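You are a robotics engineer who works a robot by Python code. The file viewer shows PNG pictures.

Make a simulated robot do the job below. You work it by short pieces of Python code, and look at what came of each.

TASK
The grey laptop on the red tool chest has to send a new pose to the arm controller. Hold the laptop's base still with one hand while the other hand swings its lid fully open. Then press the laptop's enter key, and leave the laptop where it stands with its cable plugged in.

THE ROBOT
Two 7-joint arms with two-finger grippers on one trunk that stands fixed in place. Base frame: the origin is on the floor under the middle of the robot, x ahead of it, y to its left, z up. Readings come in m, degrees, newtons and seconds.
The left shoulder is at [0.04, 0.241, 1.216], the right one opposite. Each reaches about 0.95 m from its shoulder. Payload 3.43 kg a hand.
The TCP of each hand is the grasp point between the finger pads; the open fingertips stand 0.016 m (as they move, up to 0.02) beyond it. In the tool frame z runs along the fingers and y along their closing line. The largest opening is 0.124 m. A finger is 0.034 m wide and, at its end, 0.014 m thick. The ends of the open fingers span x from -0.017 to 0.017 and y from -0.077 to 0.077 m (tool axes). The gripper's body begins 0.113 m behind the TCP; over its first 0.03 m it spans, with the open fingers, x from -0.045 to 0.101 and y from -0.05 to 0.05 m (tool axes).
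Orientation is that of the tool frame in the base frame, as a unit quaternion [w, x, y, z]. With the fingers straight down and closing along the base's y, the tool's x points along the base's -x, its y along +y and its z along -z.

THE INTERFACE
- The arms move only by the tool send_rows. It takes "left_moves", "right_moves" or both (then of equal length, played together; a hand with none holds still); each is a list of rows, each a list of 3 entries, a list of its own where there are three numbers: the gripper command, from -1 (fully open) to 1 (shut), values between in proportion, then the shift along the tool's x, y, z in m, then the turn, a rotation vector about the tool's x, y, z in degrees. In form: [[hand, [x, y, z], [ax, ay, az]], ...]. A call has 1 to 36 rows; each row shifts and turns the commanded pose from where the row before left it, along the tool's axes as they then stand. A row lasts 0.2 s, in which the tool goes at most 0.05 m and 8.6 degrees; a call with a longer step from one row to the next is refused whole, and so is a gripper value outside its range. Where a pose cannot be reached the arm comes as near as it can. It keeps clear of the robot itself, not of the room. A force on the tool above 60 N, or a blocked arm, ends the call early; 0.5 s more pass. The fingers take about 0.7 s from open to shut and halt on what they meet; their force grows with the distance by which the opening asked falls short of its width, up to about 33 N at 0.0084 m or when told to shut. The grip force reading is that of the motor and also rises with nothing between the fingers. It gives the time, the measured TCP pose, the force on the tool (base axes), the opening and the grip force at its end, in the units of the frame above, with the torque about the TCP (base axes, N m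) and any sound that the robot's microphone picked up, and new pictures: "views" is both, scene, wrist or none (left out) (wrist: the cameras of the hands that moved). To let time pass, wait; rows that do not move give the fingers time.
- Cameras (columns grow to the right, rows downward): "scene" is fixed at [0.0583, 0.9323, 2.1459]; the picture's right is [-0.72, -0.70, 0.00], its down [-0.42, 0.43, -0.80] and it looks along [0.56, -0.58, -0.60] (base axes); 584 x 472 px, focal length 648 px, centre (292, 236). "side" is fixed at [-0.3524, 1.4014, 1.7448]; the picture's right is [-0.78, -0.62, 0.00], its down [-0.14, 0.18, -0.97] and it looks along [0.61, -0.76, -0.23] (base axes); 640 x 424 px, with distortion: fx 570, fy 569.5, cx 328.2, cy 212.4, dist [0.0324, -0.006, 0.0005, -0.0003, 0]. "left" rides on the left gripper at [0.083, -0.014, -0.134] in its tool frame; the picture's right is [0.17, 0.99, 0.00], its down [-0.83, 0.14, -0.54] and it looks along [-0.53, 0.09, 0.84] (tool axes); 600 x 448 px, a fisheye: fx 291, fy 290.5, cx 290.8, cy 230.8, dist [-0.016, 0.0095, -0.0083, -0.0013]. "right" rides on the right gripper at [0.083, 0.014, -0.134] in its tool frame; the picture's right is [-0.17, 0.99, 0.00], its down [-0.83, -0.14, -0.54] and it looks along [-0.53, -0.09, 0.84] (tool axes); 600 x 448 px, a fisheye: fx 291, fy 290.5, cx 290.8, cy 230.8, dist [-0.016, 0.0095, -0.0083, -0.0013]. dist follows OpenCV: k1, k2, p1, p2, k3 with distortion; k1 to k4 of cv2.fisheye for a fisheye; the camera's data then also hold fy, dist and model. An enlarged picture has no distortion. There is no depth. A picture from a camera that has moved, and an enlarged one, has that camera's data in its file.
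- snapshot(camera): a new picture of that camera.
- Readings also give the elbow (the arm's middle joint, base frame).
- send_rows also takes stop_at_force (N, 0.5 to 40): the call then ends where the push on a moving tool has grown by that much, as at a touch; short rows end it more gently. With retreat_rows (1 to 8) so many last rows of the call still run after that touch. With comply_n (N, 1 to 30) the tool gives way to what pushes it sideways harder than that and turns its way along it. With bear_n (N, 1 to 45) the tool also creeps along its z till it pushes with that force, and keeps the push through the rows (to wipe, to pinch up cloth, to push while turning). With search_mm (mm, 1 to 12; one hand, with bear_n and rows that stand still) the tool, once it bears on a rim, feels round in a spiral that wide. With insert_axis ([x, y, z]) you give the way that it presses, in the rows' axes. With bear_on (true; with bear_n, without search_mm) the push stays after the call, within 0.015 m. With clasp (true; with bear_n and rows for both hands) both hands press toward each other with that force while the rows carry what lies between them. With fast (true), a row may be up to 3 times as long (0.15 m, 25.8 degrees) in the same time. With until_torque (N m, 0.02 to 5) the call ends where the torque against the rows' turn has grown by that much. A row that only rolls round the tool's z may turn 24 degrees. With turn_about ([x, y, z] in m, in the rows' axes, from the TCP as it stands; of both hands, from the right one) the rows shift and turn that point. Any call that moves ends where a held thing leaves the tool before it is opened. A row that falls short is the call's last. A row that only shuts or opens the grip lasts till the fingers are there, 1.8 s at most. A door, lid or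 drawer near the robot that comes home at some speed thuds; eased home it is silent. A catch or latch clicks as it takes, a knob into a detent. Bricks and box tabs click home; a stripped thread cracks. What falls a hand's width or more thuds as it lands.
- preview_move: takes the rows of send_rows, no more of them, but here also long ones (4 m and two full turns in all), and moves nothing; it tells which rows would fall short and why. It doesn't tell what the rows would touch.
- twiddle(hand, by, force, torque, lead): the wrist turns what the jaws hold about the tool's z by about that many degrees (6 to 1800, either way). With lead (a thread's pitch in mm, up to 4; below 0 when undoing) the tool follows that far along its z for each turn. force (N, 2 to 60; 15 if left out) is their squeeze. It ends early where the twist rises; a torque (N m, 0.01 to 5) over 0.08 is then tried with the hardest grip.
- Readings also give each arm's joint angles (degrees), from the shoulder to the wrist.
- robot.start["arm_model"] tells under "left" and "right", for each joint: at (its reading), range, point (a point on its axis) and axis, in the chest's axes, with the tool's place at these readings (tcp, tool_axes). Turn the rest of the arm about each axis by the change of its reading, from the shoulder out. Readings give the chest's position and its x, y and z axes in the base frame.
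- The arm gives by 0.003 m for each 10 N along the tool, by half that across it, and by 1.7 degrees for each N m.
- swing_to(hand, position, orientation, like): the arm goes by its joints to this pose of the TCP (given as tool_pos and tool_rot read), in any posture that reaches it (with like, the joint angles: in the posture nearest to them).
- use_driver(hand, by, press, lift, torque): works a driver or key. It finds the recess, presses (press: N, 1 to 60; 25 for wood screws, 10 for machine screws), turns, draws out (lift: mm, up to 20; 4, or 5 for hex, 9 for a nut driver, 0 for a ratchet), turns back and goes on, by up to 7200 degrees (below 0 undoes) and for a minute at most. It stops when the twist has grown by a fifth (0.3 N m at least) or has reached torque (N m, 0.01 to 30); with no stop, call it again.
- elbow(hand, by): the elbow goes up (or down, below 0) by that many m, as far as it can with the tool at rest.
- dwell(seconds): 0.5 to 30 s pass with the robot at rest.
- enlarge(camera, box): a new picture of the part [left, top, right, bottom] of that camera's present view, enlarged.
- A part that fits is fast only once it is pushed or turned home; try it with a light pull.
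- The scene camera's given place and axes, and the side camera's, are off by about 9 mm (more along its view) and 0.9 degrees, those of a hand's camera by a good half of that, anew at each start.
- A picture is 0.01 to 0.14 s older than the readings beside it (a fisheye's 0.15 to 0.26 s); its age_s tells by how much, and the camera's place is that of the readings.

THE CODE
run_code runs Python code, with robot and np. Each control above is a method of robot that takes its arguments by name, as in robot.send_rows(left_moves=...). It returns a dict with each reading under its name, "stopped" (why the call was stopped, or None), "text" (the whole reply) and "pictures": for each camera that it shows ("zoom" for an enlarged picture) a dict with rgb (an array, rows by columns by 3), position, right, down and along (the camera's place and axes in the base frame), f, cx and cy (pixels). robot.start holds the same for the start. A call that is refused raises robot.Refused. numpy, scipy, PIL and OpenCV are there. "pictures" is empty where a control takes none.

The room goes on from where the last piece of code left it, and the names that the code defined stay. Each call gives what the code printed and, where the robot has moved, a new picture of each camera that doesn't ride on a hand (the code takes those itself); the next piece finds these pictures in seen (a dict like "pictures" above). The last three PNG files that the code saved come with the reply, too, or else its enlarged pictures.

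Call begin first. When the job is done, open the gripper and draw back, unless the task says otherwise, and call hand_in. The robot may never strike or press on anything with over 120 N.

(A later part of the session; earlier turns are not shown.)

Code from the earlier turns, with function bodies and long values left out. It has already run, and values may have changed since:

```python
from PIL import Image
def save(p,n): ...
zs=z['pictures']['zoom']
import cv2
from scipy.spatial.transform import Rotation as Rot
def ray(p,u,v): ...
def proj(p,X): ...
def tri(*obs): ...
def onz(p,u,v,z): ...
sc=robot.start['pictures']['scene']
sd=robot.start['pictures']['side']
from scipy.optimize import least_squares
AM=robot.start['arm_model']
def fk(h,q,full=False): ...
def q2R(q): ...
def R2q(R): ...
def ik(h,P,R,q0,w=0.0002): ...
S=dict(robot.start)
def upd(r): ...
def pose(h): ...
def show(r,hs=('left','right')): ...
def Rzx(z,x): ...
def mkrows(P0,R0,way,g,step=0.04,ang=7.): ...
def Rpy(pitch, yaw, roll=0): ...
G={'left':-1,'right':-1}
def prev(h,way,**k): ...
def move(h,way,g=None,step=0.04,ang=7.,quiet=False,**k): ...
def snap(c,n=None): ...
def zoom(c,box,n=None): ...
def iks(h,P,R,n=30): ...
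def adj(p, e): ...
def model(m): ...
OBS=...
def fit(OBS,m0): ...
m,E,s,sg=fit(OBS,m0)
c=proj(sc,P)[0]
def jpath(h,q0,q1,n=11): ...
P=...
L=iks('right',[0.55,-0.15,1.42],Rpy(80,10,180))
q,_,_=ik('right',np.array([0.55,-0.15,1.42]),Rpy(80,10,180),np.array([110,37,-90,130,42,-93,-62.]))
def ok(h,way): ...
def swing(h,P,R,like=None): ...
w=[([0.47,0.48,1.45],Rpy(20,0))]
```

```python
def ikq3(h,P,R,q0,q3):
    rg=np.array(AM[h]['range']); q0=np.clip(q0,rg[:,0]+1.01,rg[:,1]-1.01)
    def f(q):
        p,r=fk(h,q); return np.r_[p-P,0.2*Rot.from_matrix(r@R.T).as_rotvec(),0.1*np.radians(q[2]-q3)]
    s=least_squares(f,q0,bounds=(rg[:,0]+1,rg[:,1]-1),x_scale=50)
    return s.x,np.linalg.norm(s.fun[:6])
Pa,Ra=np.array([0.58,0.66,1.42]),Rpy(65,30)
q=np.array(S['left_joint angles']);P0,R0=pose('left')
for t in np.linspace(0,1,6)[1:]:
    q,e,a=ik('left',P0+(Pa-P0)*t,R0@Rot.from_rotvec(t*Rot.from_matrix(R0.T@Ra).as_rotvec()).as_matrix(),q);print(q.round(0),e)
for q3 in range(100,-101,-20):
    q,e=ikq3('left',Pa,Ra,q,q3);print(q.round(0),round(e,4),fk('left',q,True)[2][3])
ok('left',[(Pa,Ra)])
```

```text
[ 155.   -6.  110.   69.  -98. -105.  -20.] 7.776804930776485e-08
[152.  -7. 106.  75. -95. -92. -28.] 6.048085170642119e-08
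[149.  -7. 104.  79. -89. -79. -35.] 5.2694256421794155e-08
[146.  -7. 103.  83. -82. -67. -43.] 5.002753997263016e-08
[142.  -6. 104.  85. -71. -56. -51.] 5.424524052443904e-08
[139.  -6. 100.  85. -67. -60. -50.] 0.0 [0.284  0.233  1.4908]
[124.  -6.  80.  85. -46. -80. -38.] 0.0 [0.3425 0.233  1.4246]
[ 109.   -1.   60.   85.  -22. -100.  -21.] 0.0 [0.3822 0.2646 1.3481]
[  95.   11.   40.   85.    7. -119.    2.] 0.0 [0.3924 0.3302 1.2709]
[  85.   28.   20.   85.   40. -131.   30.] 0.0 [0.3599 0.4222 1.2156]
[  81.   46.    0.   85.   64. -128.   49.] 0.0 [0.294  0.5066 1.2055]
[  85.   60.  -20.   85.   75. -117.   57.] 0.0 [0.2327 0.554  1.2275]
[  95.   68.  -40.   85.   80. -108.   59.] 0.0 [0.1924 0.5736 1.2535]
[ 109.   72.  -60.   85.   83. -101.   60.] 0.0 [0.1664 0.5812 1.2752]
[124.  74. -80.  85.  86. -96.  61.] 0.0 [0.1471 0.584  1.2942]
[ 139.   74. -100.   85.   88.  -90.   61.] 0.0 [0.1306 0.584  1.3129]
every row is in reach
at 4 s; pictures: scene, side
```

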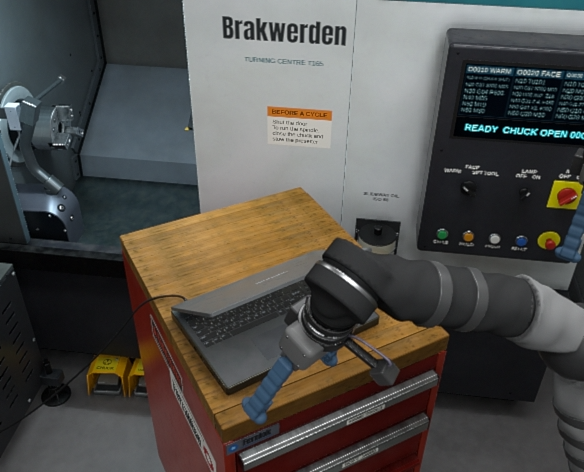

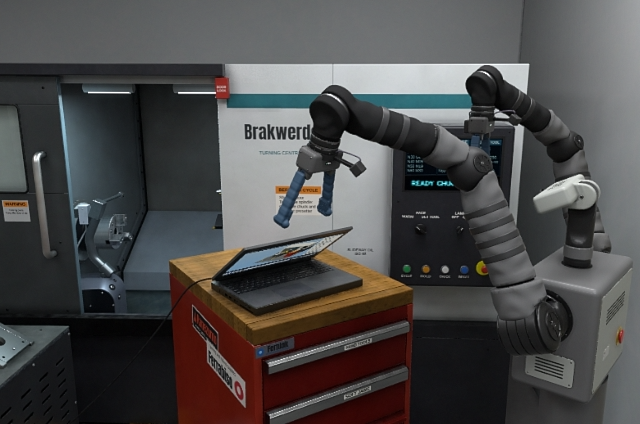

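```python
r=move('left',[(Pa,Ra)])
if not r['stopped']:
    for like in ([109,-1,60,85,-22,-100,-21],[81,46,0,85,64,-128,49],[109,72,-60,85,83,-101,60]):
        if swing('left',Pa,Ra,like) is None: break
```

```text
t 6.1 stopped None
left pos [0.5793, 0.6602, 1.4213] z [ 0.7809  0.4567 -0.4262] F [-0.4, -0.6, 0.4] T [-0.01, -0.01, 0.01] w 0.1238 
   q [143.4, -5.1, 105.3, 84.8, -73.9, -54.5, -50.7] elb [0.2644, 0.2378, 1.5062]
t 7.2 stopped None
left pos [0.5791, 0.6603, 1.4209] z [ 0.7827  0.4578 -0.4217] F [1.4, -0.9, 1.0] T [0.0, 0.01, 0.02] w 0.1238 
   q [133.1, -6.8, 92.1, 85.4, -58.8, -67.8, -45.7] elb [0.3081, 0.2307, 1.4667]
refused it found no way there; nothing moved
at 7 s; pictures: scene, side
```

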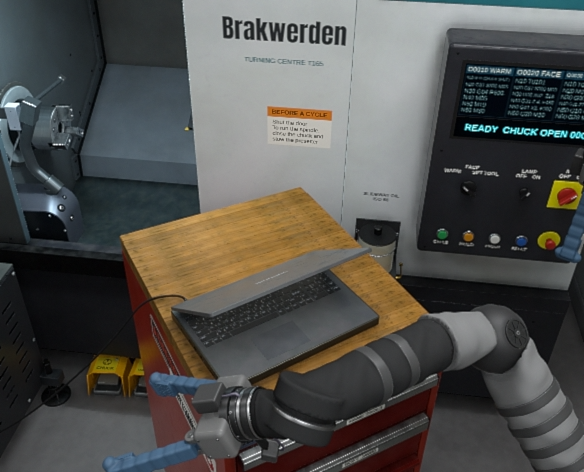

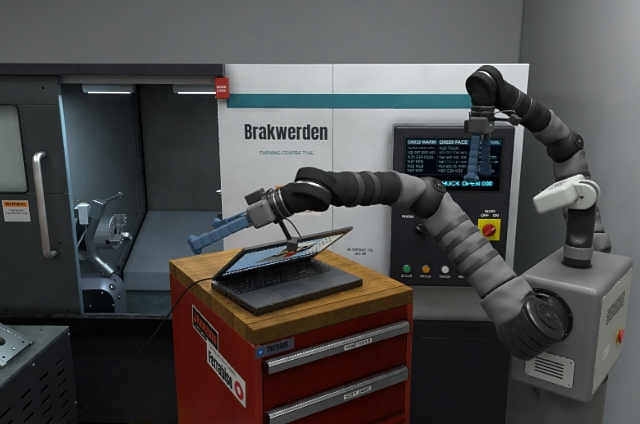

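```python
r=upd(robot.elbow(hand='left',by=-0.26)); print(r['text'])
```

```text
time: 9.6
left_tool_pos: [0.5811, 0.659, 1.4194]
left_tool_rot: [0.518, -0.219, 0.814, 0.143]
left_ft_force: [-0.1, 0.1, 0.2]
left_torque: [-0.01, 0.01, -0.02]
left_width: 0.1238
left_gripper_force: 0.1
left_joint angles: [84.7, 27.7, 19.9, 85.3, 39.1, -130.9, 29.9]
left_elbow: [0.3594, 0.4215, 1.2151]
right_tool_pos: [0.3272, -0.0934, 1.4837]
right_tool_rot: [0.0, -0.083, 0.997, 0.0]
right_ft_force: [0.1, -0.6, 0.6]
right_torque: [0.06, -0.01, -0.01]
right_width: 0.124
right_gripper_force: 0.1
right_joint angles: [159.5, 18.6, -105.4, 71.2, -102.3, 163.9, 156.1]
right_elbow: [0.1733, -0.3308, 1.5459]
chest position: [0.0013, 0.0015, 1.2158]
chest axes: [[1.0, -0.0001, 0.0], [0.0001, 1.0, 0.0001], [0.0, -0.0001, 1.0]]
stops so far: 1
at 10 s; pictures: scene, side
```

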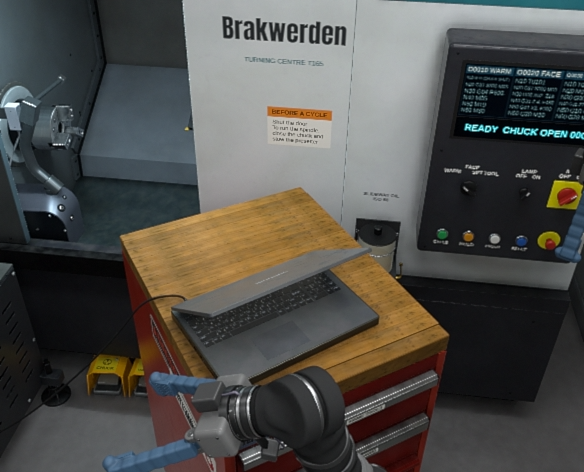

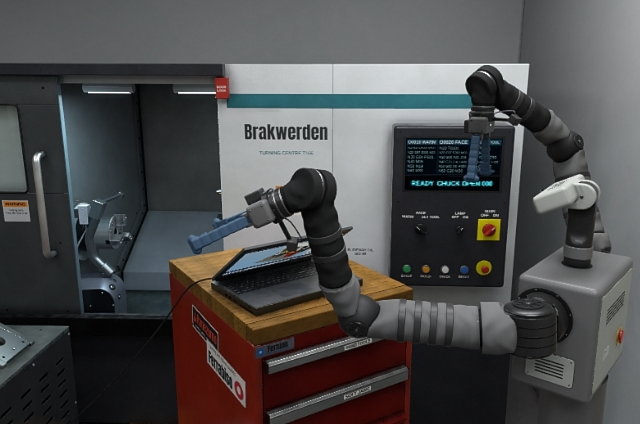

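```python
swing('left',Pa,Ra,[109,72,-60,85,83,-101,60])
swing('right',[0.55,-0.15,1.42],Rpy(80,10,180),[124,50,-81,127,81,-90,-80])
```

```text
t 12.5 stopped None
left pos [0.5808, 0.66, 1.4194] z [ 0.7867  0.4529 -0.4196] F [0.4, -0.1, 0.7] T [0.01, -0.02, -0.01] w 0.1238 
   q [106.0, 71.6, -56.3, 85.4, 82.7, -102.0, 60.0] elb [0.1694, 0.5798, 1.271]
refused it found no way there; nothing moved
at 12 s; pictures: scene, side
```

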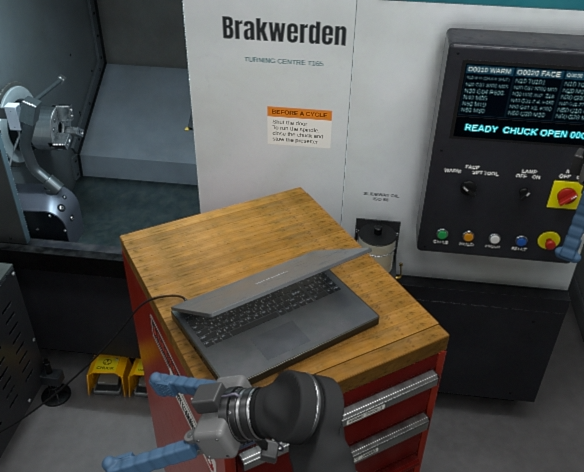

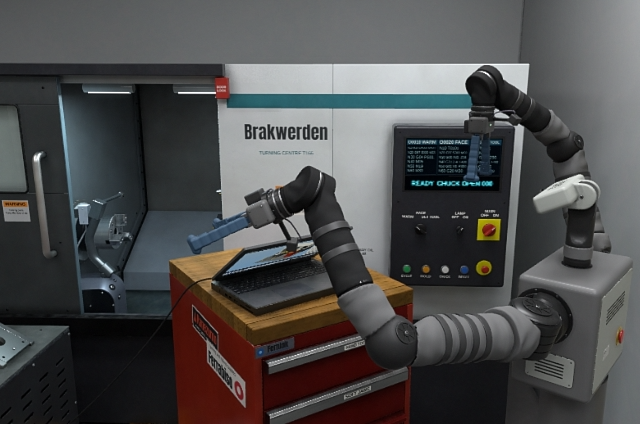

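```python
q0=np.array(S['right_joint angles']);q1=np.array([124,50,-81,127,81,-90,-80.])
for t in (0.35,0.75,1.0):
    q=q0+(q1-q0)*t;P,R=fk('right',q);print(q,P)
    if swing('right',P,R,q) is None: break
```

```text
[147.075  29.59  -96.86   90.73  -38.145  75.035  73.4  ] [0.3504 0.0682 1.4738]
t 15.2 stopped None
right pos [0.3511, 0.0685, 1.4732] z [-0.0394  0.7697 -0.6372] F [0.7, 0.2, 0.5] T [0.0, 0.01, 0.01] w 0.124 
   q [145.5, 29.5, -94.7, 90.4, -40.4, 76.0, 74.5] elb [0.2303, -0.3961, 1.4894]
[132.875  42.15  -87.1   113.05   35.175 -26.525 -21.   ] [0.4792 0.0272 1.6026]
refused it found no way there; nothing moved
at 15 s; pictures: scene, side
```

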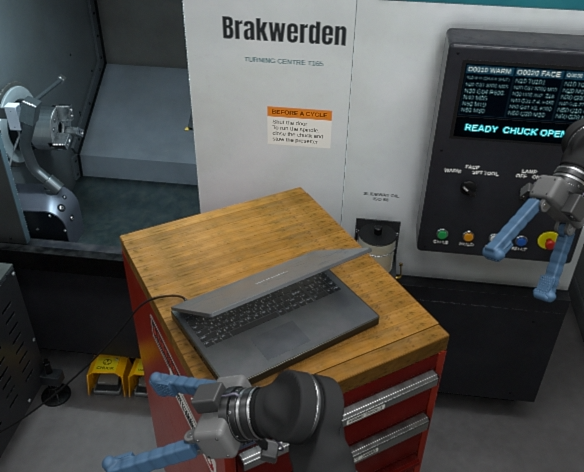

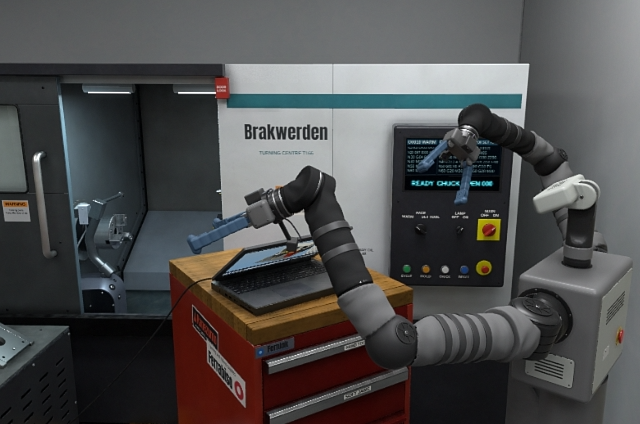

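```python
q0=np.array(S['right_joint angles'])
for t in (1.0,0.85,0.7,0.55):
    q=q0+(q1-q0)*t;P,R=fk('right',q);print(t,q,P)
    if swing('right',P,R,q) is not None: break
```

```text
1.0 [124.  50. -81. 127.  81. -90. -80.] [ 0.5481 -0.1401  1.4134]
refused it found no way there; nothing moved
0.85 [127.225  46.925 -83.055 121.51   62.79  -65.1   -56.825] [ 0.5458 -0.0702  1.5016]
refused it found no way there; nothing moved
0.7 [130.45  43.85 -85.11 116.02  44.58 -40.2  -33.65] [ 0.5091 -0.0054  1.5779]
refused it found no way there; nothing moved
0.55 [133.675  40.775 -87.165 110.53   26.37  -15.3   -10.475] [0.4493 0.0506 1.6178]
refused it found no way there; nothing moved
at 15 s; pictures: scene, side
```

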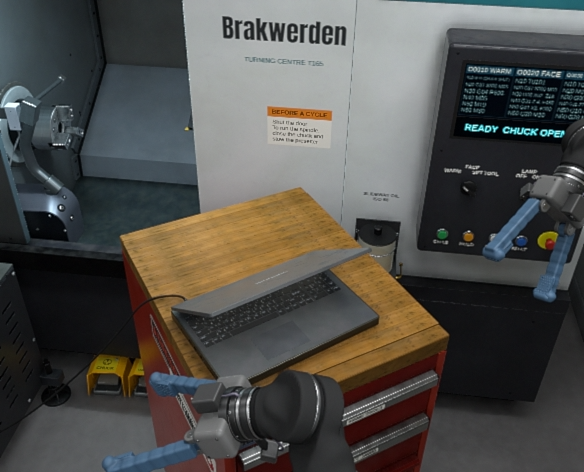

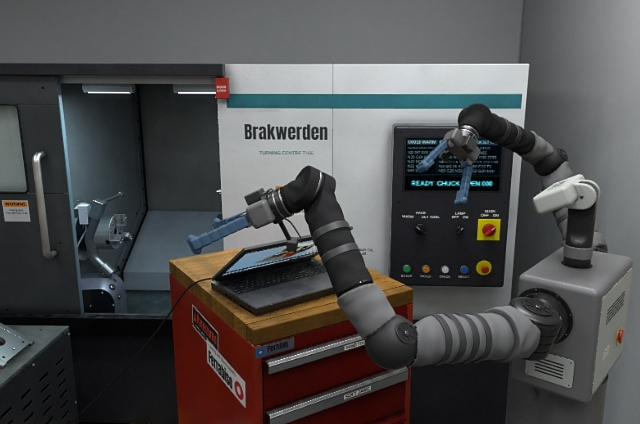

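```python
way=[fk('right',q0+(q1-q0)*t) for t in np.linspace(0,1,25)[1:]]
rows=mkrows(*pose('right'),way,-1,step=0.045,ang=8);print(len(rows))
print(robot.preview_move(right_moves=rows[:36])['text'])
```

```text
35
every row is in reach
at 15 s; pictures: scene, side
```

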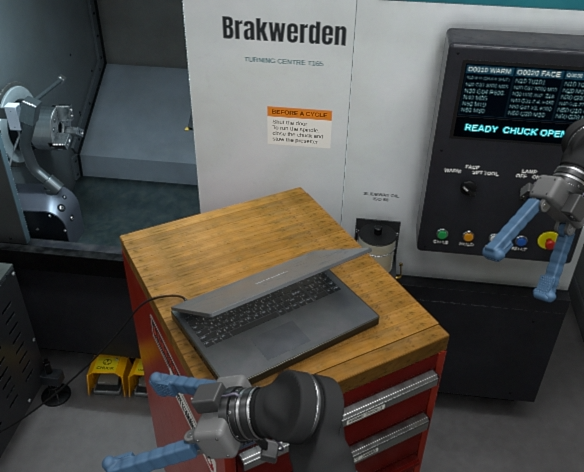

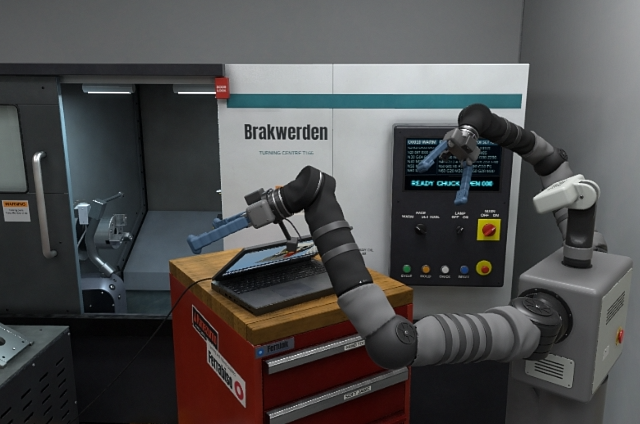

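```python
r=upd(robot.send_rows(right_moves=rows));show(r,('right',))
r1=snap('right','a.png')
```

```text
t 22.7 stopped None
right pos [0.5485, -0.141, 1.4137] z [ 0.9646  0.1864 -0.1863] F [0.6, -1.1, 0.6] T [0.0, 0.0, 0.01] w 0.124 
   q [167.0, 40.8, -131.6, 127.1, 72.4, -55.2, -70.5] elb [0.1243, -0.4644, 1.4979]
at 23 s; pictures: scene, side, a.png
```

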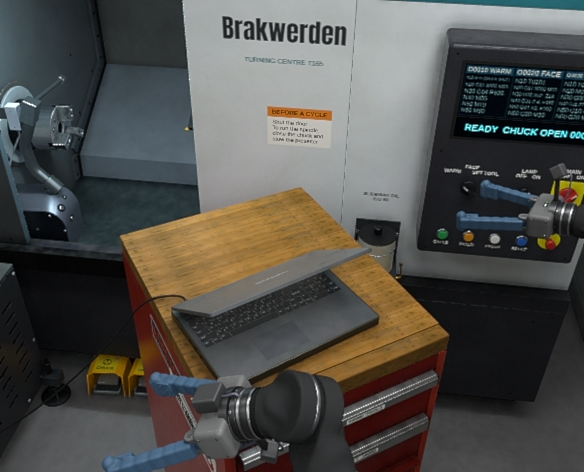

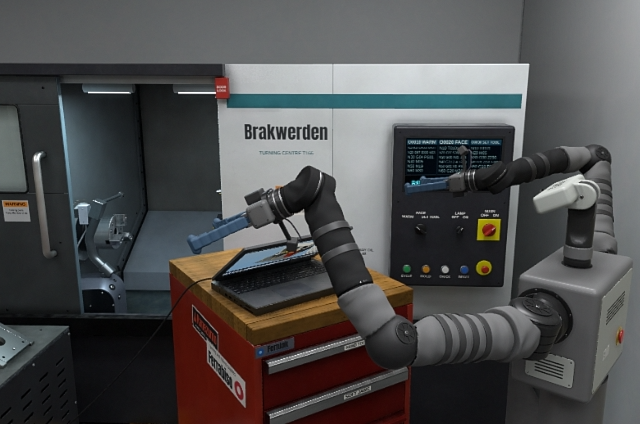

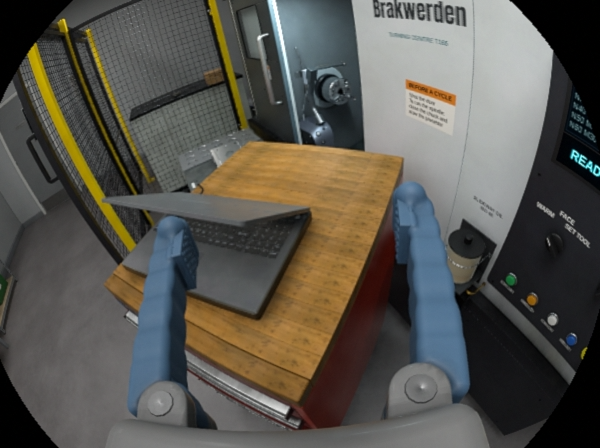

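```python
r1z=zoom('right',[90,130,390,430],'a.png')
r=upd(robot.elbow(hand='right',by=-0.16)); show(r,('right',))
w=[([0.58,-0.03,1.24],Rpy(88,10,180))]
if ok('right',w):
    r=move('right',w)
    r2=snap('right','b.png')
    r2z=zoom('right',[150,30,450,330],'c.png')
```

```text
t 24.8 stopped None
right pos [0.5477, -0.1402, 1.4141] z [ 0.9646  0.1864 -0.1863] F [0.3, 0.2, 0.3] T [-0.03, -0.02, 0.02] w 0.124 
   q [115.1, 48.4, -70.4, 127.0, 82.2, -97.3, -80.8] elb [0.2753, -0.4958, 1.3371]
every row is in reach
t 26.5 stopped None
right pos [0.579, -0.0291, 1.238] z [ 0.9834  0.1788 -0.0316] F [0.2, -0.7, 0.7] T [0.01, -0.01, 0.01] w 0.124 
   q [93.4, 31.6, -87.4, 131.9, 42.4, -109.8, -56.1] elb [0.368, -0.4032, 1.2379]
at 27 s; pictures: scene, side, a.png, b.png, c.png
```

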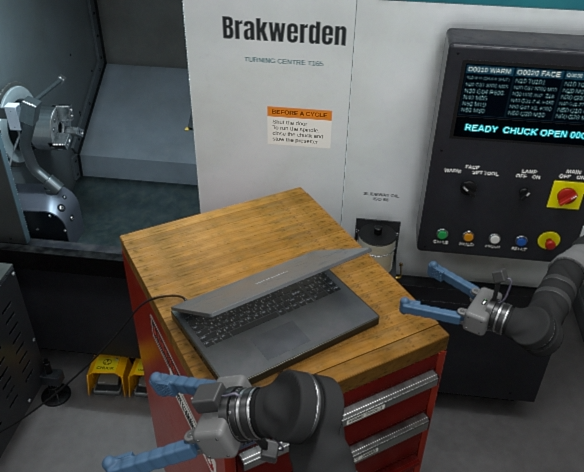

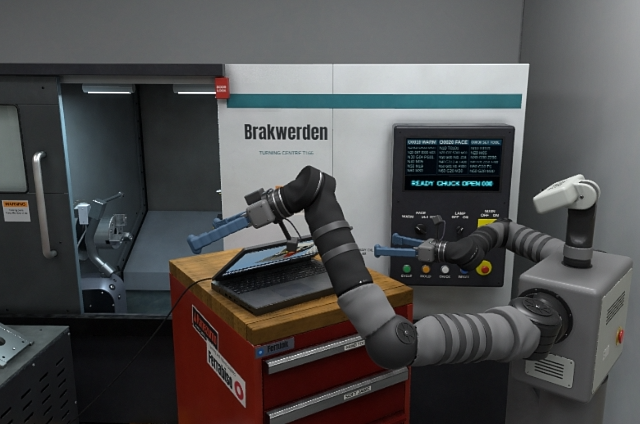

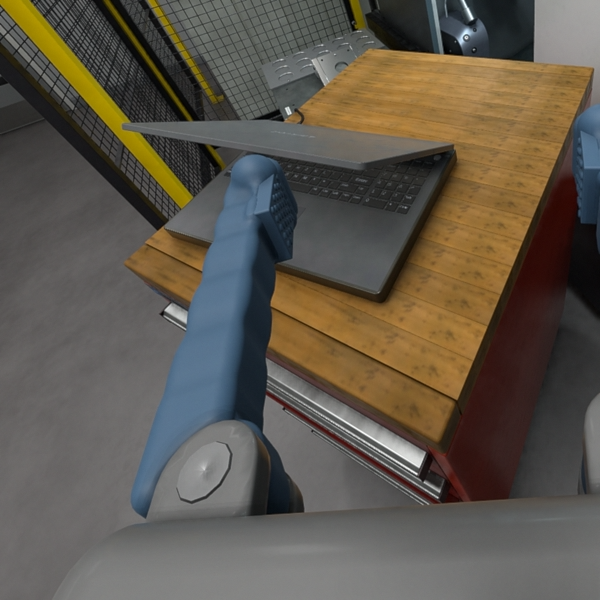

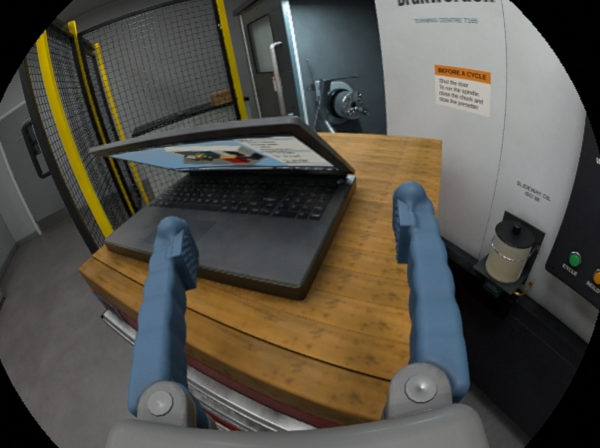

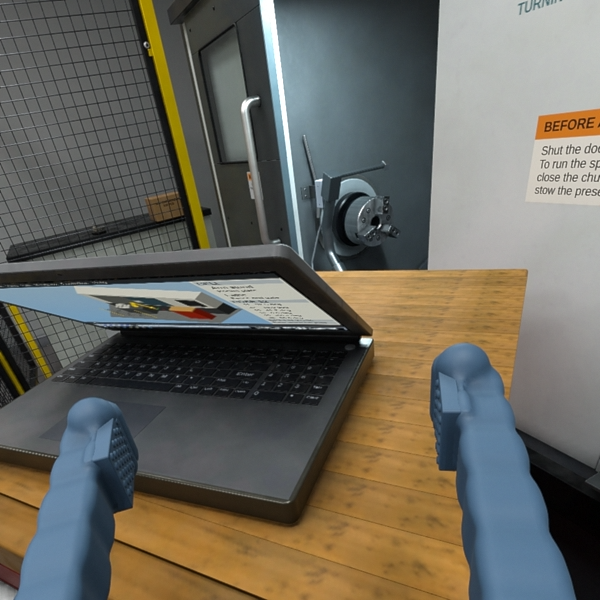

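```python
w=[([0.60,0.50,1.36],Rpy(45,5)),([0.66,0.35,1.23],Rpy(38,-12))]
if ok('left',w):
    r=move('left',w)
    l2=snap('left','a.png')
    l2z=zoom('left',[100,110,420,430],'b.png')
r2zz=zoom('right',[230,100,380,310],'c.png')
```

```text
every row is in reach
t 29.3 stopped None
left pos [0.6578, 0.348, 1.2321] z [ 0.5989 -0.1309 -0.7901] F [-0.2, 0.2, -0.8] T [-0.04, 0.01, 0.01] w 0.1238 
   q [94.5, 55.5, -61.7, 91.2, 111.7, -105.0, 54.6] elb [0.2685, 0.5251, 1.2487]
at 29 s; pictures: scene, side, a.png, b.png, c.png
```

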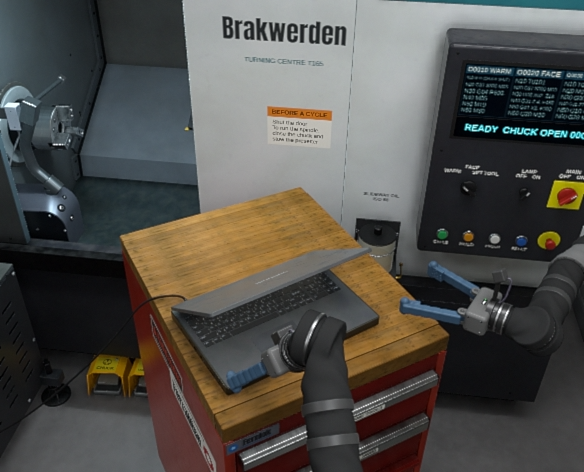

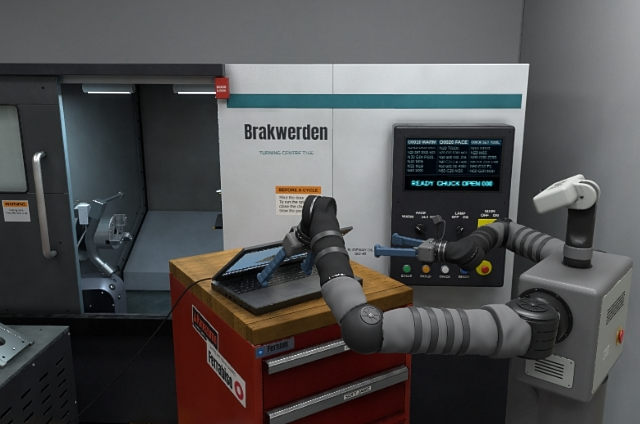

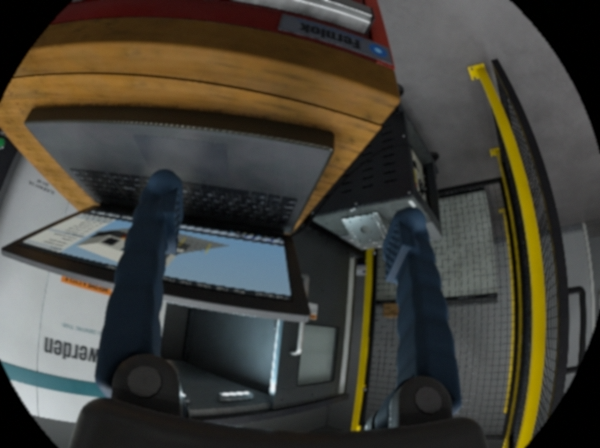

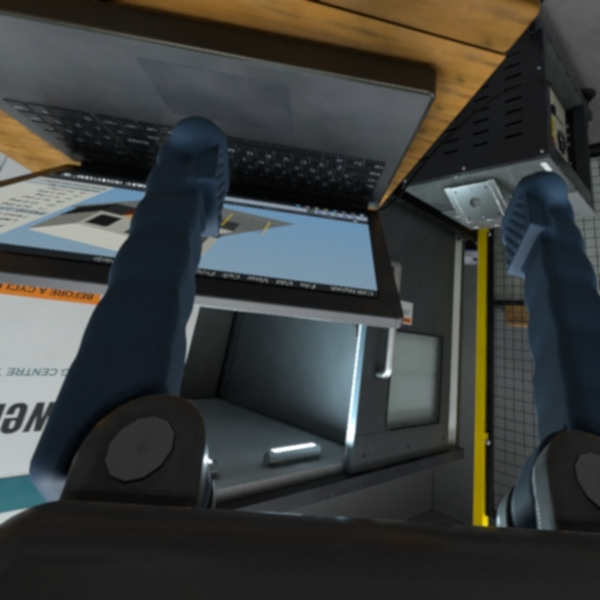

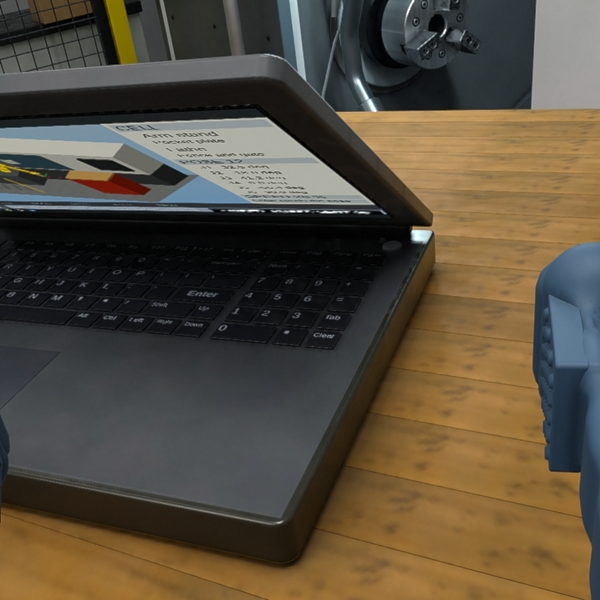

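```python
OBS2=OBS[:5]+[('right',r1z,dict(FR=(383,297),FL=(161,227),LidL=(122,128),LidR=(360,169),tFR=(459,402),tBR=(592,68),tBL=(369,49),tFL=(145,243))),
('right',r2zz,dict(FR=(291,526),FRb=(298,569),LidR=(279,80),BR=(434,232))),
('left',l2z,dict(FL=(435,94),FLb=(437,66),LidL=(402,317),BL=(376,203))),
('left',l2,dict(FR=(26,121),LidR=(2,251)))]
m,E,s,sg=fit(OBS2,m)
print(m,'\n',sg);print(np.degrees(m[[3,8]]));print(E);print(s.fun.round(1))
M=model(m)
for k,v in M.items():print(k,v)
def draw(p,c,segs,n,pts=()):
    q=adj(p,E[c]);im=np.ascontiguousarray(p['rgb'].astype('uint8')).copy()
    for a,b in segs:
        uv=proj(q,np.linspace(a,b,12));cv2.polylines(im,[np.round(uv*16).astype(np.int32)],False,(255,0,0),1,cv2.LINE_AA,4)
    for X in pts:
        uv=proj(q,X)[0];cv2.drawMarker(im,tuple(int(round(x)) for x in uv),(0,255,0),cv2.MARKER_CROSS,10,1)
    Image.fromarray(im).save(n)
segs=[(M[a],M[b]) for a,b in[('FL','FR'),('FR','BR'),('FL','BL'),('BL','BR'),('LidL','LidR'),('LidR','BR'),('LidL','BL'),('FLb','FRb')]]
draw(r2zz,'right',segs,'a.png');draw(l2z,'left',segs,'b.png');draw(r1z,'right',segs,'c.png')
```

```text
[ 0.706   0.1831  1.0874 -0.2339  0.3948  0.2723  0.0248  0.27    0.6162  0.0042  0.5587 -0.112   0.7361  0.4246  1.3692  0.2089  1.1882 -0.3181] 
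 [0.002  0.0012 0.0022 0.0047 0.0014 0.0027 0.001  0.0036 0.0128 0.0038 0.0017 0.0015 0.0029 0.0022 0.0062 0.0032 0.0055 0.0031]
[-13.4025  35.3065]
{'left': array([ 0.003 ,  0.0032,  0.003 , -0.0055, -0.005 ,  0.009 ]), 'right': array([ 0.002 , -0.0037, -0.0053,  0.0033, -0.0019,  0.0066]), 'scene': array([ 0.0066, -0.0001,  0.0036,  0.0049,  0.0113, -0.0003]), 'side': array([-0.0051,  0.0024,  0.0006, -0.0012, -0.0085, -0.0002])}
[ 0.4 -1.3  0.7  0.3  0.8 -0.9 -0.1 -1.1 -1.1 -0.8 -0.3 -0.   0.7 -0.3  0.8  0.4 -0.3 -0.5 -0.3 -0.1 -0.5  0.9 -2.6  0.7  0.2 -2.1 -2.6  1.   0.1
  1.1 -1.8  1.7 -1.8  0.7 -0.  -1.6  0.5  0.   0.1 -0.5  1.   0.1 -0.8 -0.2 -0.2  0.5  0.2  0.9 -0.7  0.2 -0.1 -0.3  0.2 -0.   0.4 -0.2  0.   0.7
  0.1  0.3  0.1 -0.5 -0.9  0.9 -0.  -0.7 -3.5 -3.   2.1  0.5  0.1 -0.3  0.2 -1.7 -1.9 -0.1 -0.3 -0.1 -0.9 -0.3 -1.4  0.9  0.1  0.8  0.9 -0.4 -0.5
 -0.2  2.2  1.4  0.4 -2.4  0.1 -1.9  1.4  0.9  2.3  1.8 -0.4  1.6  1.1  0.5  0.8  0.8  0.8 -0.8 -0.7  1.3  0.5 -0.9 -1.4  0.5 -0.3  1.   0.9 -0.
  0.5  0.4  0.9 -0.  -0.7  0.3  0.1 -0.1 -0.7 -0.  -0.2 -0.4]
FL [0.7518 0.3752 1.1122]
BL [1.0166 0.3121 1.1122]
FLb [0.7518 0.3752 1.0874]
LidL [0.8022 0.3631 1.2725]
FR [ 0.6602 -0.0089  1.1122]
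BR [ 0.9251 -0.072   1.1122]
FRb [ 0.6602 -0.0089  1.0874]
LidR [ 0.7107 -0.0209  1.2725]
tFR [ 0.5587 -0.112   1.0874]
tFL [0.7361 0.4246 1.0874]
tBL [1.3692 0.2089 1.0874]
tBR [ 1.1882 -0.3181  1.0874]
at 29 s; pictures: a.png, b.png, c.png
```

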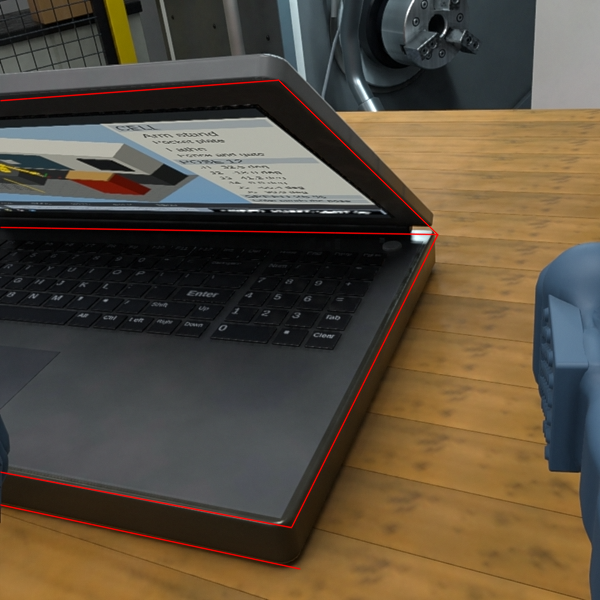

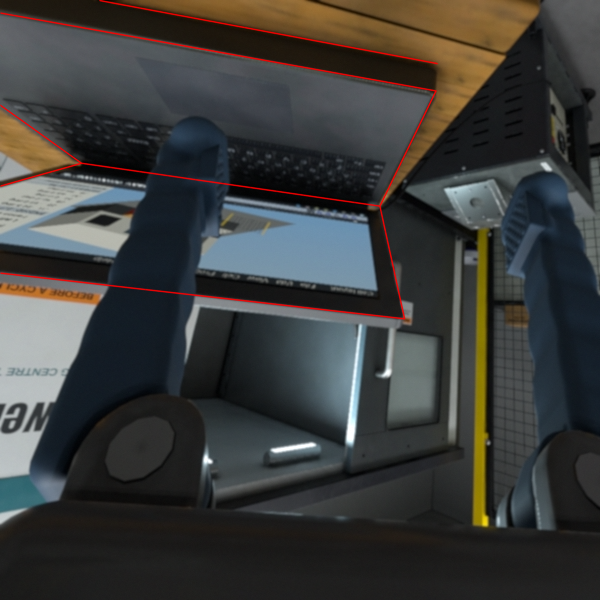

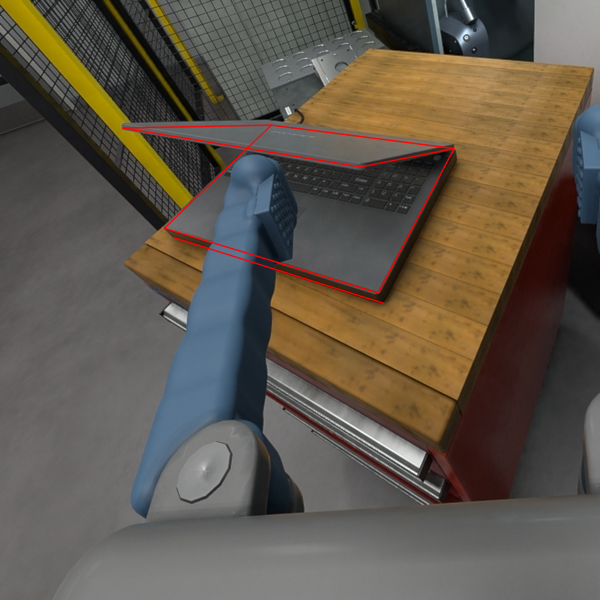

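```python
yaw=m[3];dv=np.array([np.cos(yaw),np.sin(yaw),0]);lv=np.array([-np.sin(yaw),np.cos(yaw),0]);uv_=np.array([0,0,1.])
O=M['FR'].copy();B=np.stack([dv,lv,uv_],1)
toL=lambda X:B.T@(np.array(X)-O)
toW=lambda a:O+B@np.array(a,float)
def onplane(p,c,u,v,P0,n):
    o,d=ray(adj(p,E[c]),u,v);return o+d*((P0-o)@n)/(d@n)
for uv in[(233,280),(317,249),(355,288),(268,329)]:print('pad',toL(onplane(zs,'scene',*uv,O,uv_)))
for uv in[(137,56),(289,84),(291,130)]:print('pad',toL(onplane(l2z,'left',*uv,O,uv_)))
print('enter',toL(onplane(r2zz,'right',202,294,O,uv_)))
th=m[8];tn=np.sin(th)*dv+np.cos(th)*uv_;ev=-np.cos(th)*dv+np.sin(th)*uv_
for uv in[(258,105),(392,215)]:
    X=onplane(r2zz,'right',*uv,M['LidR'],tn);print('screen corner',(M['LidR']-X)@ev,(X-M['LidR'])@lv)
RL=Rpy(35,np.degrees(yaw))
tipL=np.array([0.010,0,0.013])
C=toW([0.04,0.345,0.007+0.025])
w=[(toW([-0.02,0.345,0.08]),RL),(C-RL@tipL,RL)]
r=upd(robot.send_rows(left_moves=[[1,[0,0,0],[0,0,0]]],right_moves=[[1,[0,0,0],[0,0,0]]]));G['left']=G['right']=1
if ok('left',w):
    r=move('left',w,step=0.02)
    snap('left','a.png');snap('right','b.png')
```

```text
pad [0.1018 0.2796 0.    ]
pad [0.0934 0.1786 0.    ]
pad [0.0222 0.1769 0.    ]
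pad [0.0221 0.2845 0.    ]
pad [0.0213 0.176  0.    ]
pad [0.0233 0.2859 0.    ]
pad [0.0949 0.2827 0.    ]
enter [0.1784 0.1309 0.    ]
screen corner 0.022643370103186556 0.01777570831008483
screen corner 0.22722853045902625 0.019353301354625645
every row is in reach
t 32.7 stopped None
left pos [0.7806, 0.318, 1.1625] z [ 0.5618 -0.1356 -0.8161] F [0.5, 0.3, 1.0] T [-0.03, 0.01, -0.01] w 0.0 
   q [89.9, 37.1, -62.0, 62.7, 99.7, -95.4, 37.2] elb [0.3493, 0.4401, 1.2301]
at 33 s; pictures: scene, side, a.png, b.png
```

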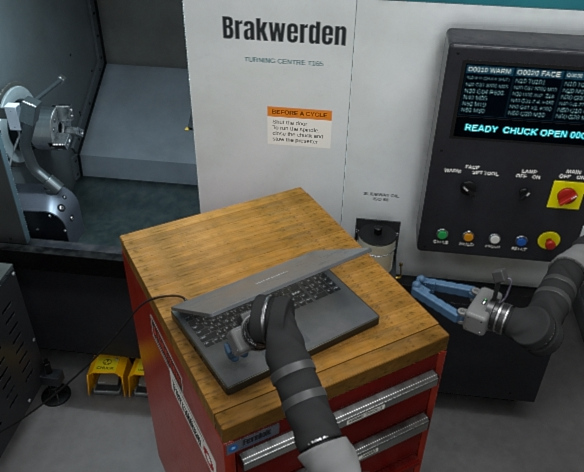

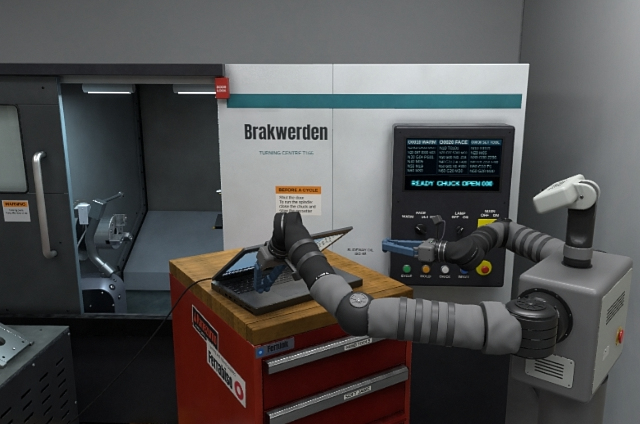

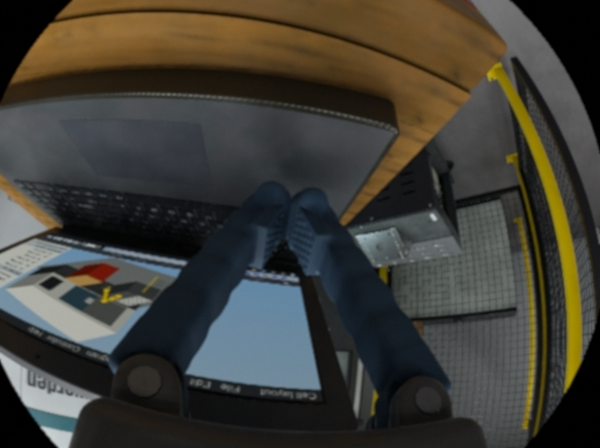

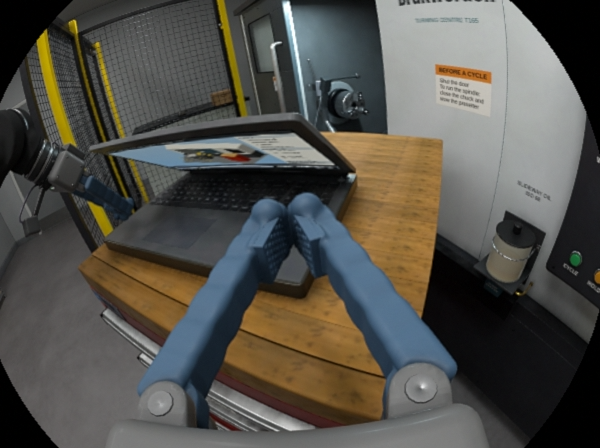

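```python
P,R=pose('left')
r=move('left',[(P+[0,0,-0.034],R)],step=0.002,stop_at_force=3)
P,R=pose('left');print('lowest',toL(P+R@tipL)-[0,0,0.007])
print(r['text'])
```

```text
t 36.2 stopped stopped in row 15 (left hand): the force on the tool changed by as much as was asked; the commanded pose now lies on the row's line, as far along as the tool got
left pos [0.7813, 0.3181, 1.1363] z [ 0.5633 -0.1358 -0.815 ] F [0.3, -0.3, 0.6] T [0.02, -0.02, -0.01] w 0.0 
   q [87.2, 38.1, -61.9, 64.7, 97.8, -92.8, 37.0] elb [0.3449, 0.4491, 1.2164]
lowest [0.0414 0.3461 0.0007]
time: 36.2
left_tool_pos: [0.7813, 0.3181, 1.1363]
left_tool_rot: [0.302, 0.112, 0.946, -0.036]
left_ft_force: [0.3, -0.3, 0.6]
left_torque: [0.02, -0.02, -0.01]
left_width: 0.0
left_gripper_force: 27.4
left_joint angles: [87.2, 38.1, -61.9, 64.7, 97.8, -92.8, 37.0]
left_elbow: [0.3449, 0.4491, 1.2164]
right_tool_pos: [0.579, -0.0292, 1.2381]
right_tool_rot: [-0.061, 0.716, 0.066, 0.692]
right_ft_force: [0.6, 0.1, 0.0]
right_torque: [-0.01, -0.02, 0.0]
right_width: 0.0002
right_gripper_force: 30.2
right_joint angles: [93.4, 31.6, -87.3, 131.9, 42.4, -109.7, -56.2]
right_elbow: [0.3673, -0.4073, 1.2382]
left joints allow a turn about the tool's z of: [210.0, -130.0]
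chest position: [0.0013, 0.0016, 1.2158]
chest axes: [[1.0, 0.0, 0.0], [0.0, 1.0, 0.0], [0.0, 0.0, 1.0]]
stops so far: 1
stopped in row 15 (left hand): the force on the tool changed by as much as was asked; the commanded pose now lies on the row's line, as far along as the tool got
at 36 s; pictures: scene, side
```

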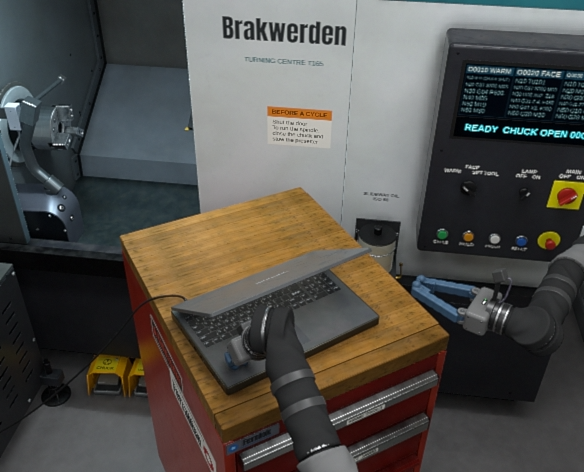

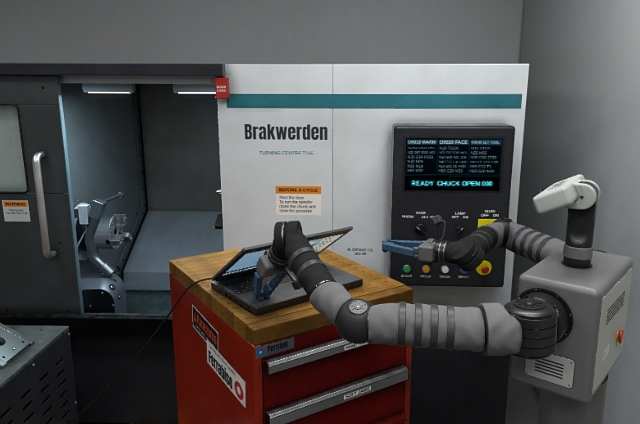

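```python
P,R=pose('left')
ax=(R.T@np.array([0,0,-1.])).tolist()
Z=[0,0,0]
try:
    r=upd(robot.send_rows(left_moves=[[1,Z,Z]]*8,bear_n=20,bear_on=True,insert_axis=ax));print(r['text'])
except robot.Refused as e: print('refused',e)
```

```text
time: 38.1
left_tool_pos: [0.7811, 0.3182, 1.1361]
left_tool_rot: [0.308, 0.11, 0.944, -0.036]
left_ft_force: [4.4, 2.4, 20.7]
left_mean force: [2.98, 1.54, 15.99]
left_still pressing with: 20
left_torque: [0.09, 0.0, -0.01]
left_width: 0.0
left_gripper_force: 26.9
left_joint angles: [86.7, 38.5, -61.6, 65.6, 97.1, -91.9, 36.9]
left_elbow: [0.3424, 0.4451, 1.2133]
right_tool_pos: [0.5789, -0.0297, 1.2399]
right_tool_rot: [-0.061, 0.716, 0.066, 0.692]
right_ft_force: [0.6, -0.7, 0.4]
right_mean force: [0.02, 0.07, 0.06]
right_torque: [-0.04, 0.01, 0.02]
right_width: 0.0002
right_gripper_force: 30.4
right_joint angles: [93.4, 31.6, -87.3, 131.9, 42.4, -109.7, -56.2]
right_elbow: [0.3673, -0.4073, 1.2382]
left joints allow a turn about the tool's z of: [210.0, -130.0]
chest position: [-0.001, -0.0002, 1.2158]
chest axes: [[1.0, 0.0, 0.0007], [0.0, 1.0, 0.0003], [-0.0007, -0.0003, 1.0]]
stops so far: 1
at 38 s; pictures: scene, side
```

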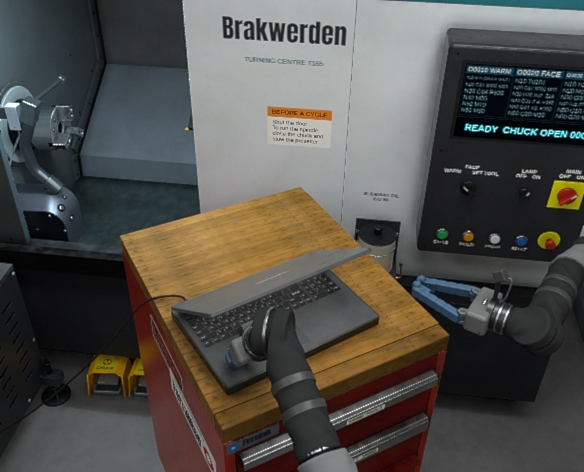

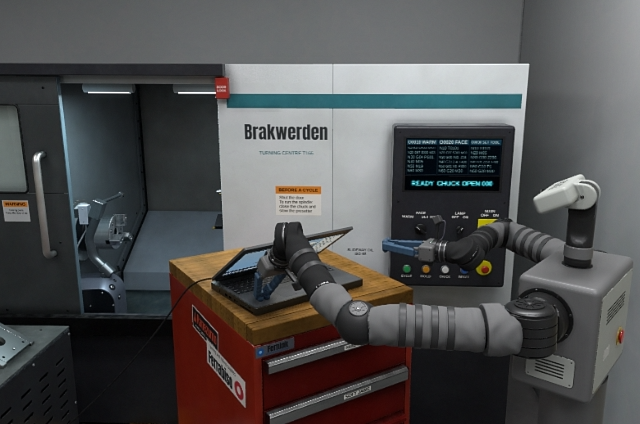

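```python
HG=np.array([m[5],0,m[9]])
def lidpt(th,r,b,off=0.007):
    t=np.radians(th);e=np.array([-np.cos(t),0,np.sin(t)]);n=np.array([np.sin(t),0,np.cos(t)])
    return toW(HG+r*e-off*n+[0,b,0])
tipU=np.array([0.010,0.007,0.013]);tipD=np.array([-0.010,0.007,0.013])
RR=Rpy(90,11,180);print(RR)
C=lidpt(35.3,0.25,0.010,0.022);print(C)
w=[(C-RR@tipU+[-0.06,-0.005,0],RR),(C-RR@tipU,RR)]
if ok('right',w):
    r=move('right',w,step=0.02);show(r,('left',))
    p=snap('right','a.png');pz=zoom('right',[200,100,380,280]);draw(pz,'right',segs,'b.png',[pose('right')[0]+pose('right')[1]@tipU,lidpt(35.3,0.25,0.01,0)])
    c=proj(adj(sd,E['side']),C)[0];zoom('side',[c[0]-50,c[1]-35,c[0]+50,c[1]+35],'c.png')
```

```text
[[ 0.      0.1908  0.9816]
 [ 0.     -0.9816  0.1908]
 [ 1.      0.     -0.    ]]
[ 0.7166 -0.012   1.243 ]
every row is in reach
t 40.4 stopped None
right pos [0.703, -0.0082, 1.2336] z [0.9818 0.19   0.0027] F [-0.5, -0.3, -0.8] T [0.03, 0.02, -0.02] w 0.0002 
   q [94.8, 26.7, -93.0, 107.9, 26.9, -83.2, -63.9] elb [0.3813, -0.3783, 1.2412]
t 40.4 stopped None
left pos [0.7811, 0.3182, 1.1361] z [ 0.5739 -0.1358 -0.8076] F [3.6, 1.7, 20.5] T [0.06, -0.03, -0.02] w 0.0 
   q [86.7, 38.6, -61.6, 65.6, 97.1, -91.8, 37.0] elb [0.3424, 0.4451, 1.2133]
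at 40 s; pictures: scene, side, a.png, b.png, c.png
```

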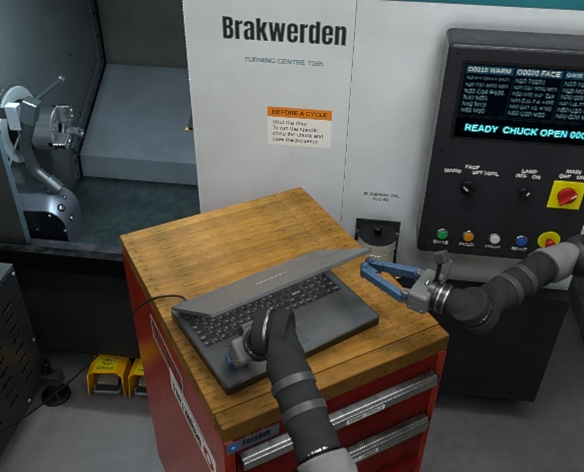

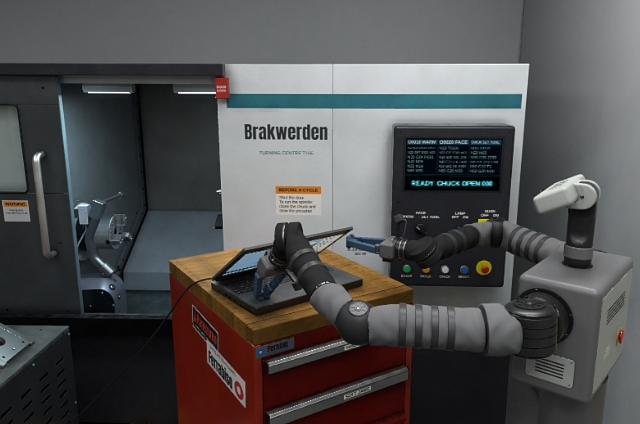

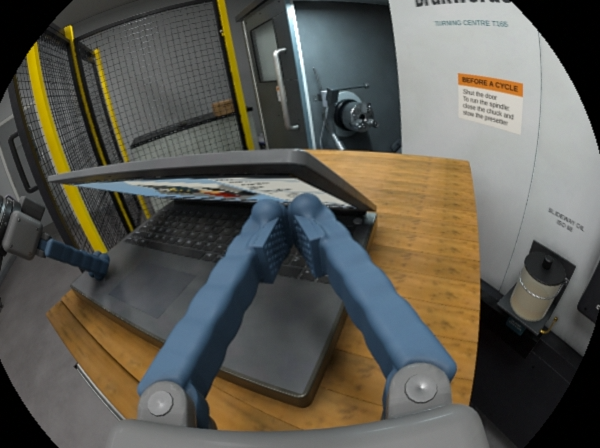

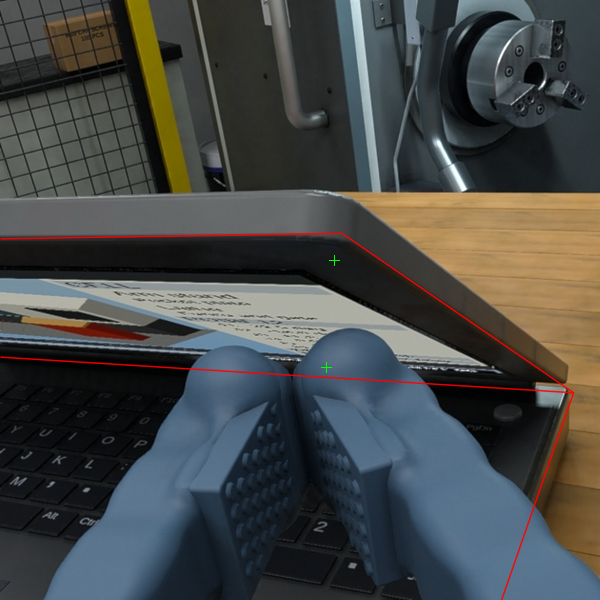

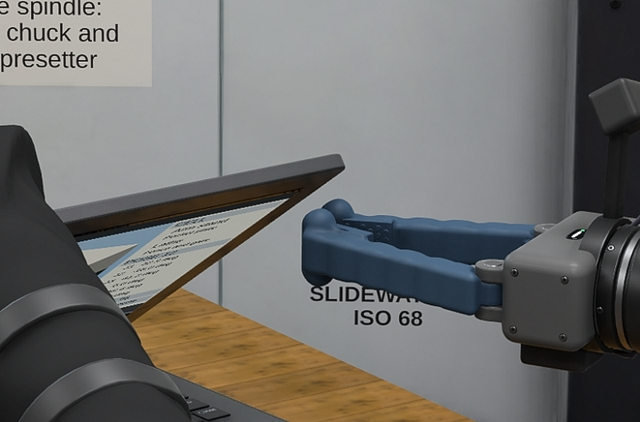

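```python
RS=0.0085
tipU=np.array([0.0085,0.0093,0.0115]);tipD=np.array([-0.0085,0.0093,0.0115])
def state(tip):
    P,R=pose('right');c=toL(P+R@tip);v=c-HG;rho=np.hypot(v[0],v[2])
    th=np.degrees(np.arctan2(v[2],-v[0])+np.arcsin(RS/rho));t=np.radians(th)
    F=B.T@np.array(S['right_ft_force']);Fn=-(F@[np.sin(t),0,np.cos(t)]);Fe=-(F@[-np.cos(t),0,np.sin(t)])
    rr=np.sqrt(rho**2-RS**2)
    print('theta %.1f r %.3f b %.4f Fn %.1f Fe %.1f Fl %.1f tau %.2f'%(th,rr,c[1],Fn,Fe,-F[1],Fn*rr),'| left',S['left_tool_pos'],S['left_ft_force'])
    return th,rr
r=move('right',[(lidpt(35.3,0.252,0.011,RS-0.006)-RR@tipU,RR)],step=0.002,stop_at_force=2)
state(tipU)
pz=zoom('right',[200,100,380,280],'a.png')
```

```text
t 43.1 stopped stopped in row 11 (right hand): the force on the tool changed by as much as was asked; the commanded pose now lies on the row's line, as far along as the tool got
right pos [0.7083, -0.0062, 1.2463] z [0.982  0.1886 0.0028] F [-1.3, -1.0, -2.1] T [0.02, 0.04, -0.05] w 0.0002 
   q [96.0, 26.2, -92.4, 106.4, 28.1, -81.9, -65.2] elb [0.3806, -0.3735, 1.2504]
theta 35.1 r 0.253 b 0.0100 Fn 2.3 Fe 0.4 Fl 1.3 tau 0.58 | left [0.7811, 0.3182, 1.1361] [4.6, 1.2, 20.7]
at 43 s; pictures: scene, side, a.png
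```

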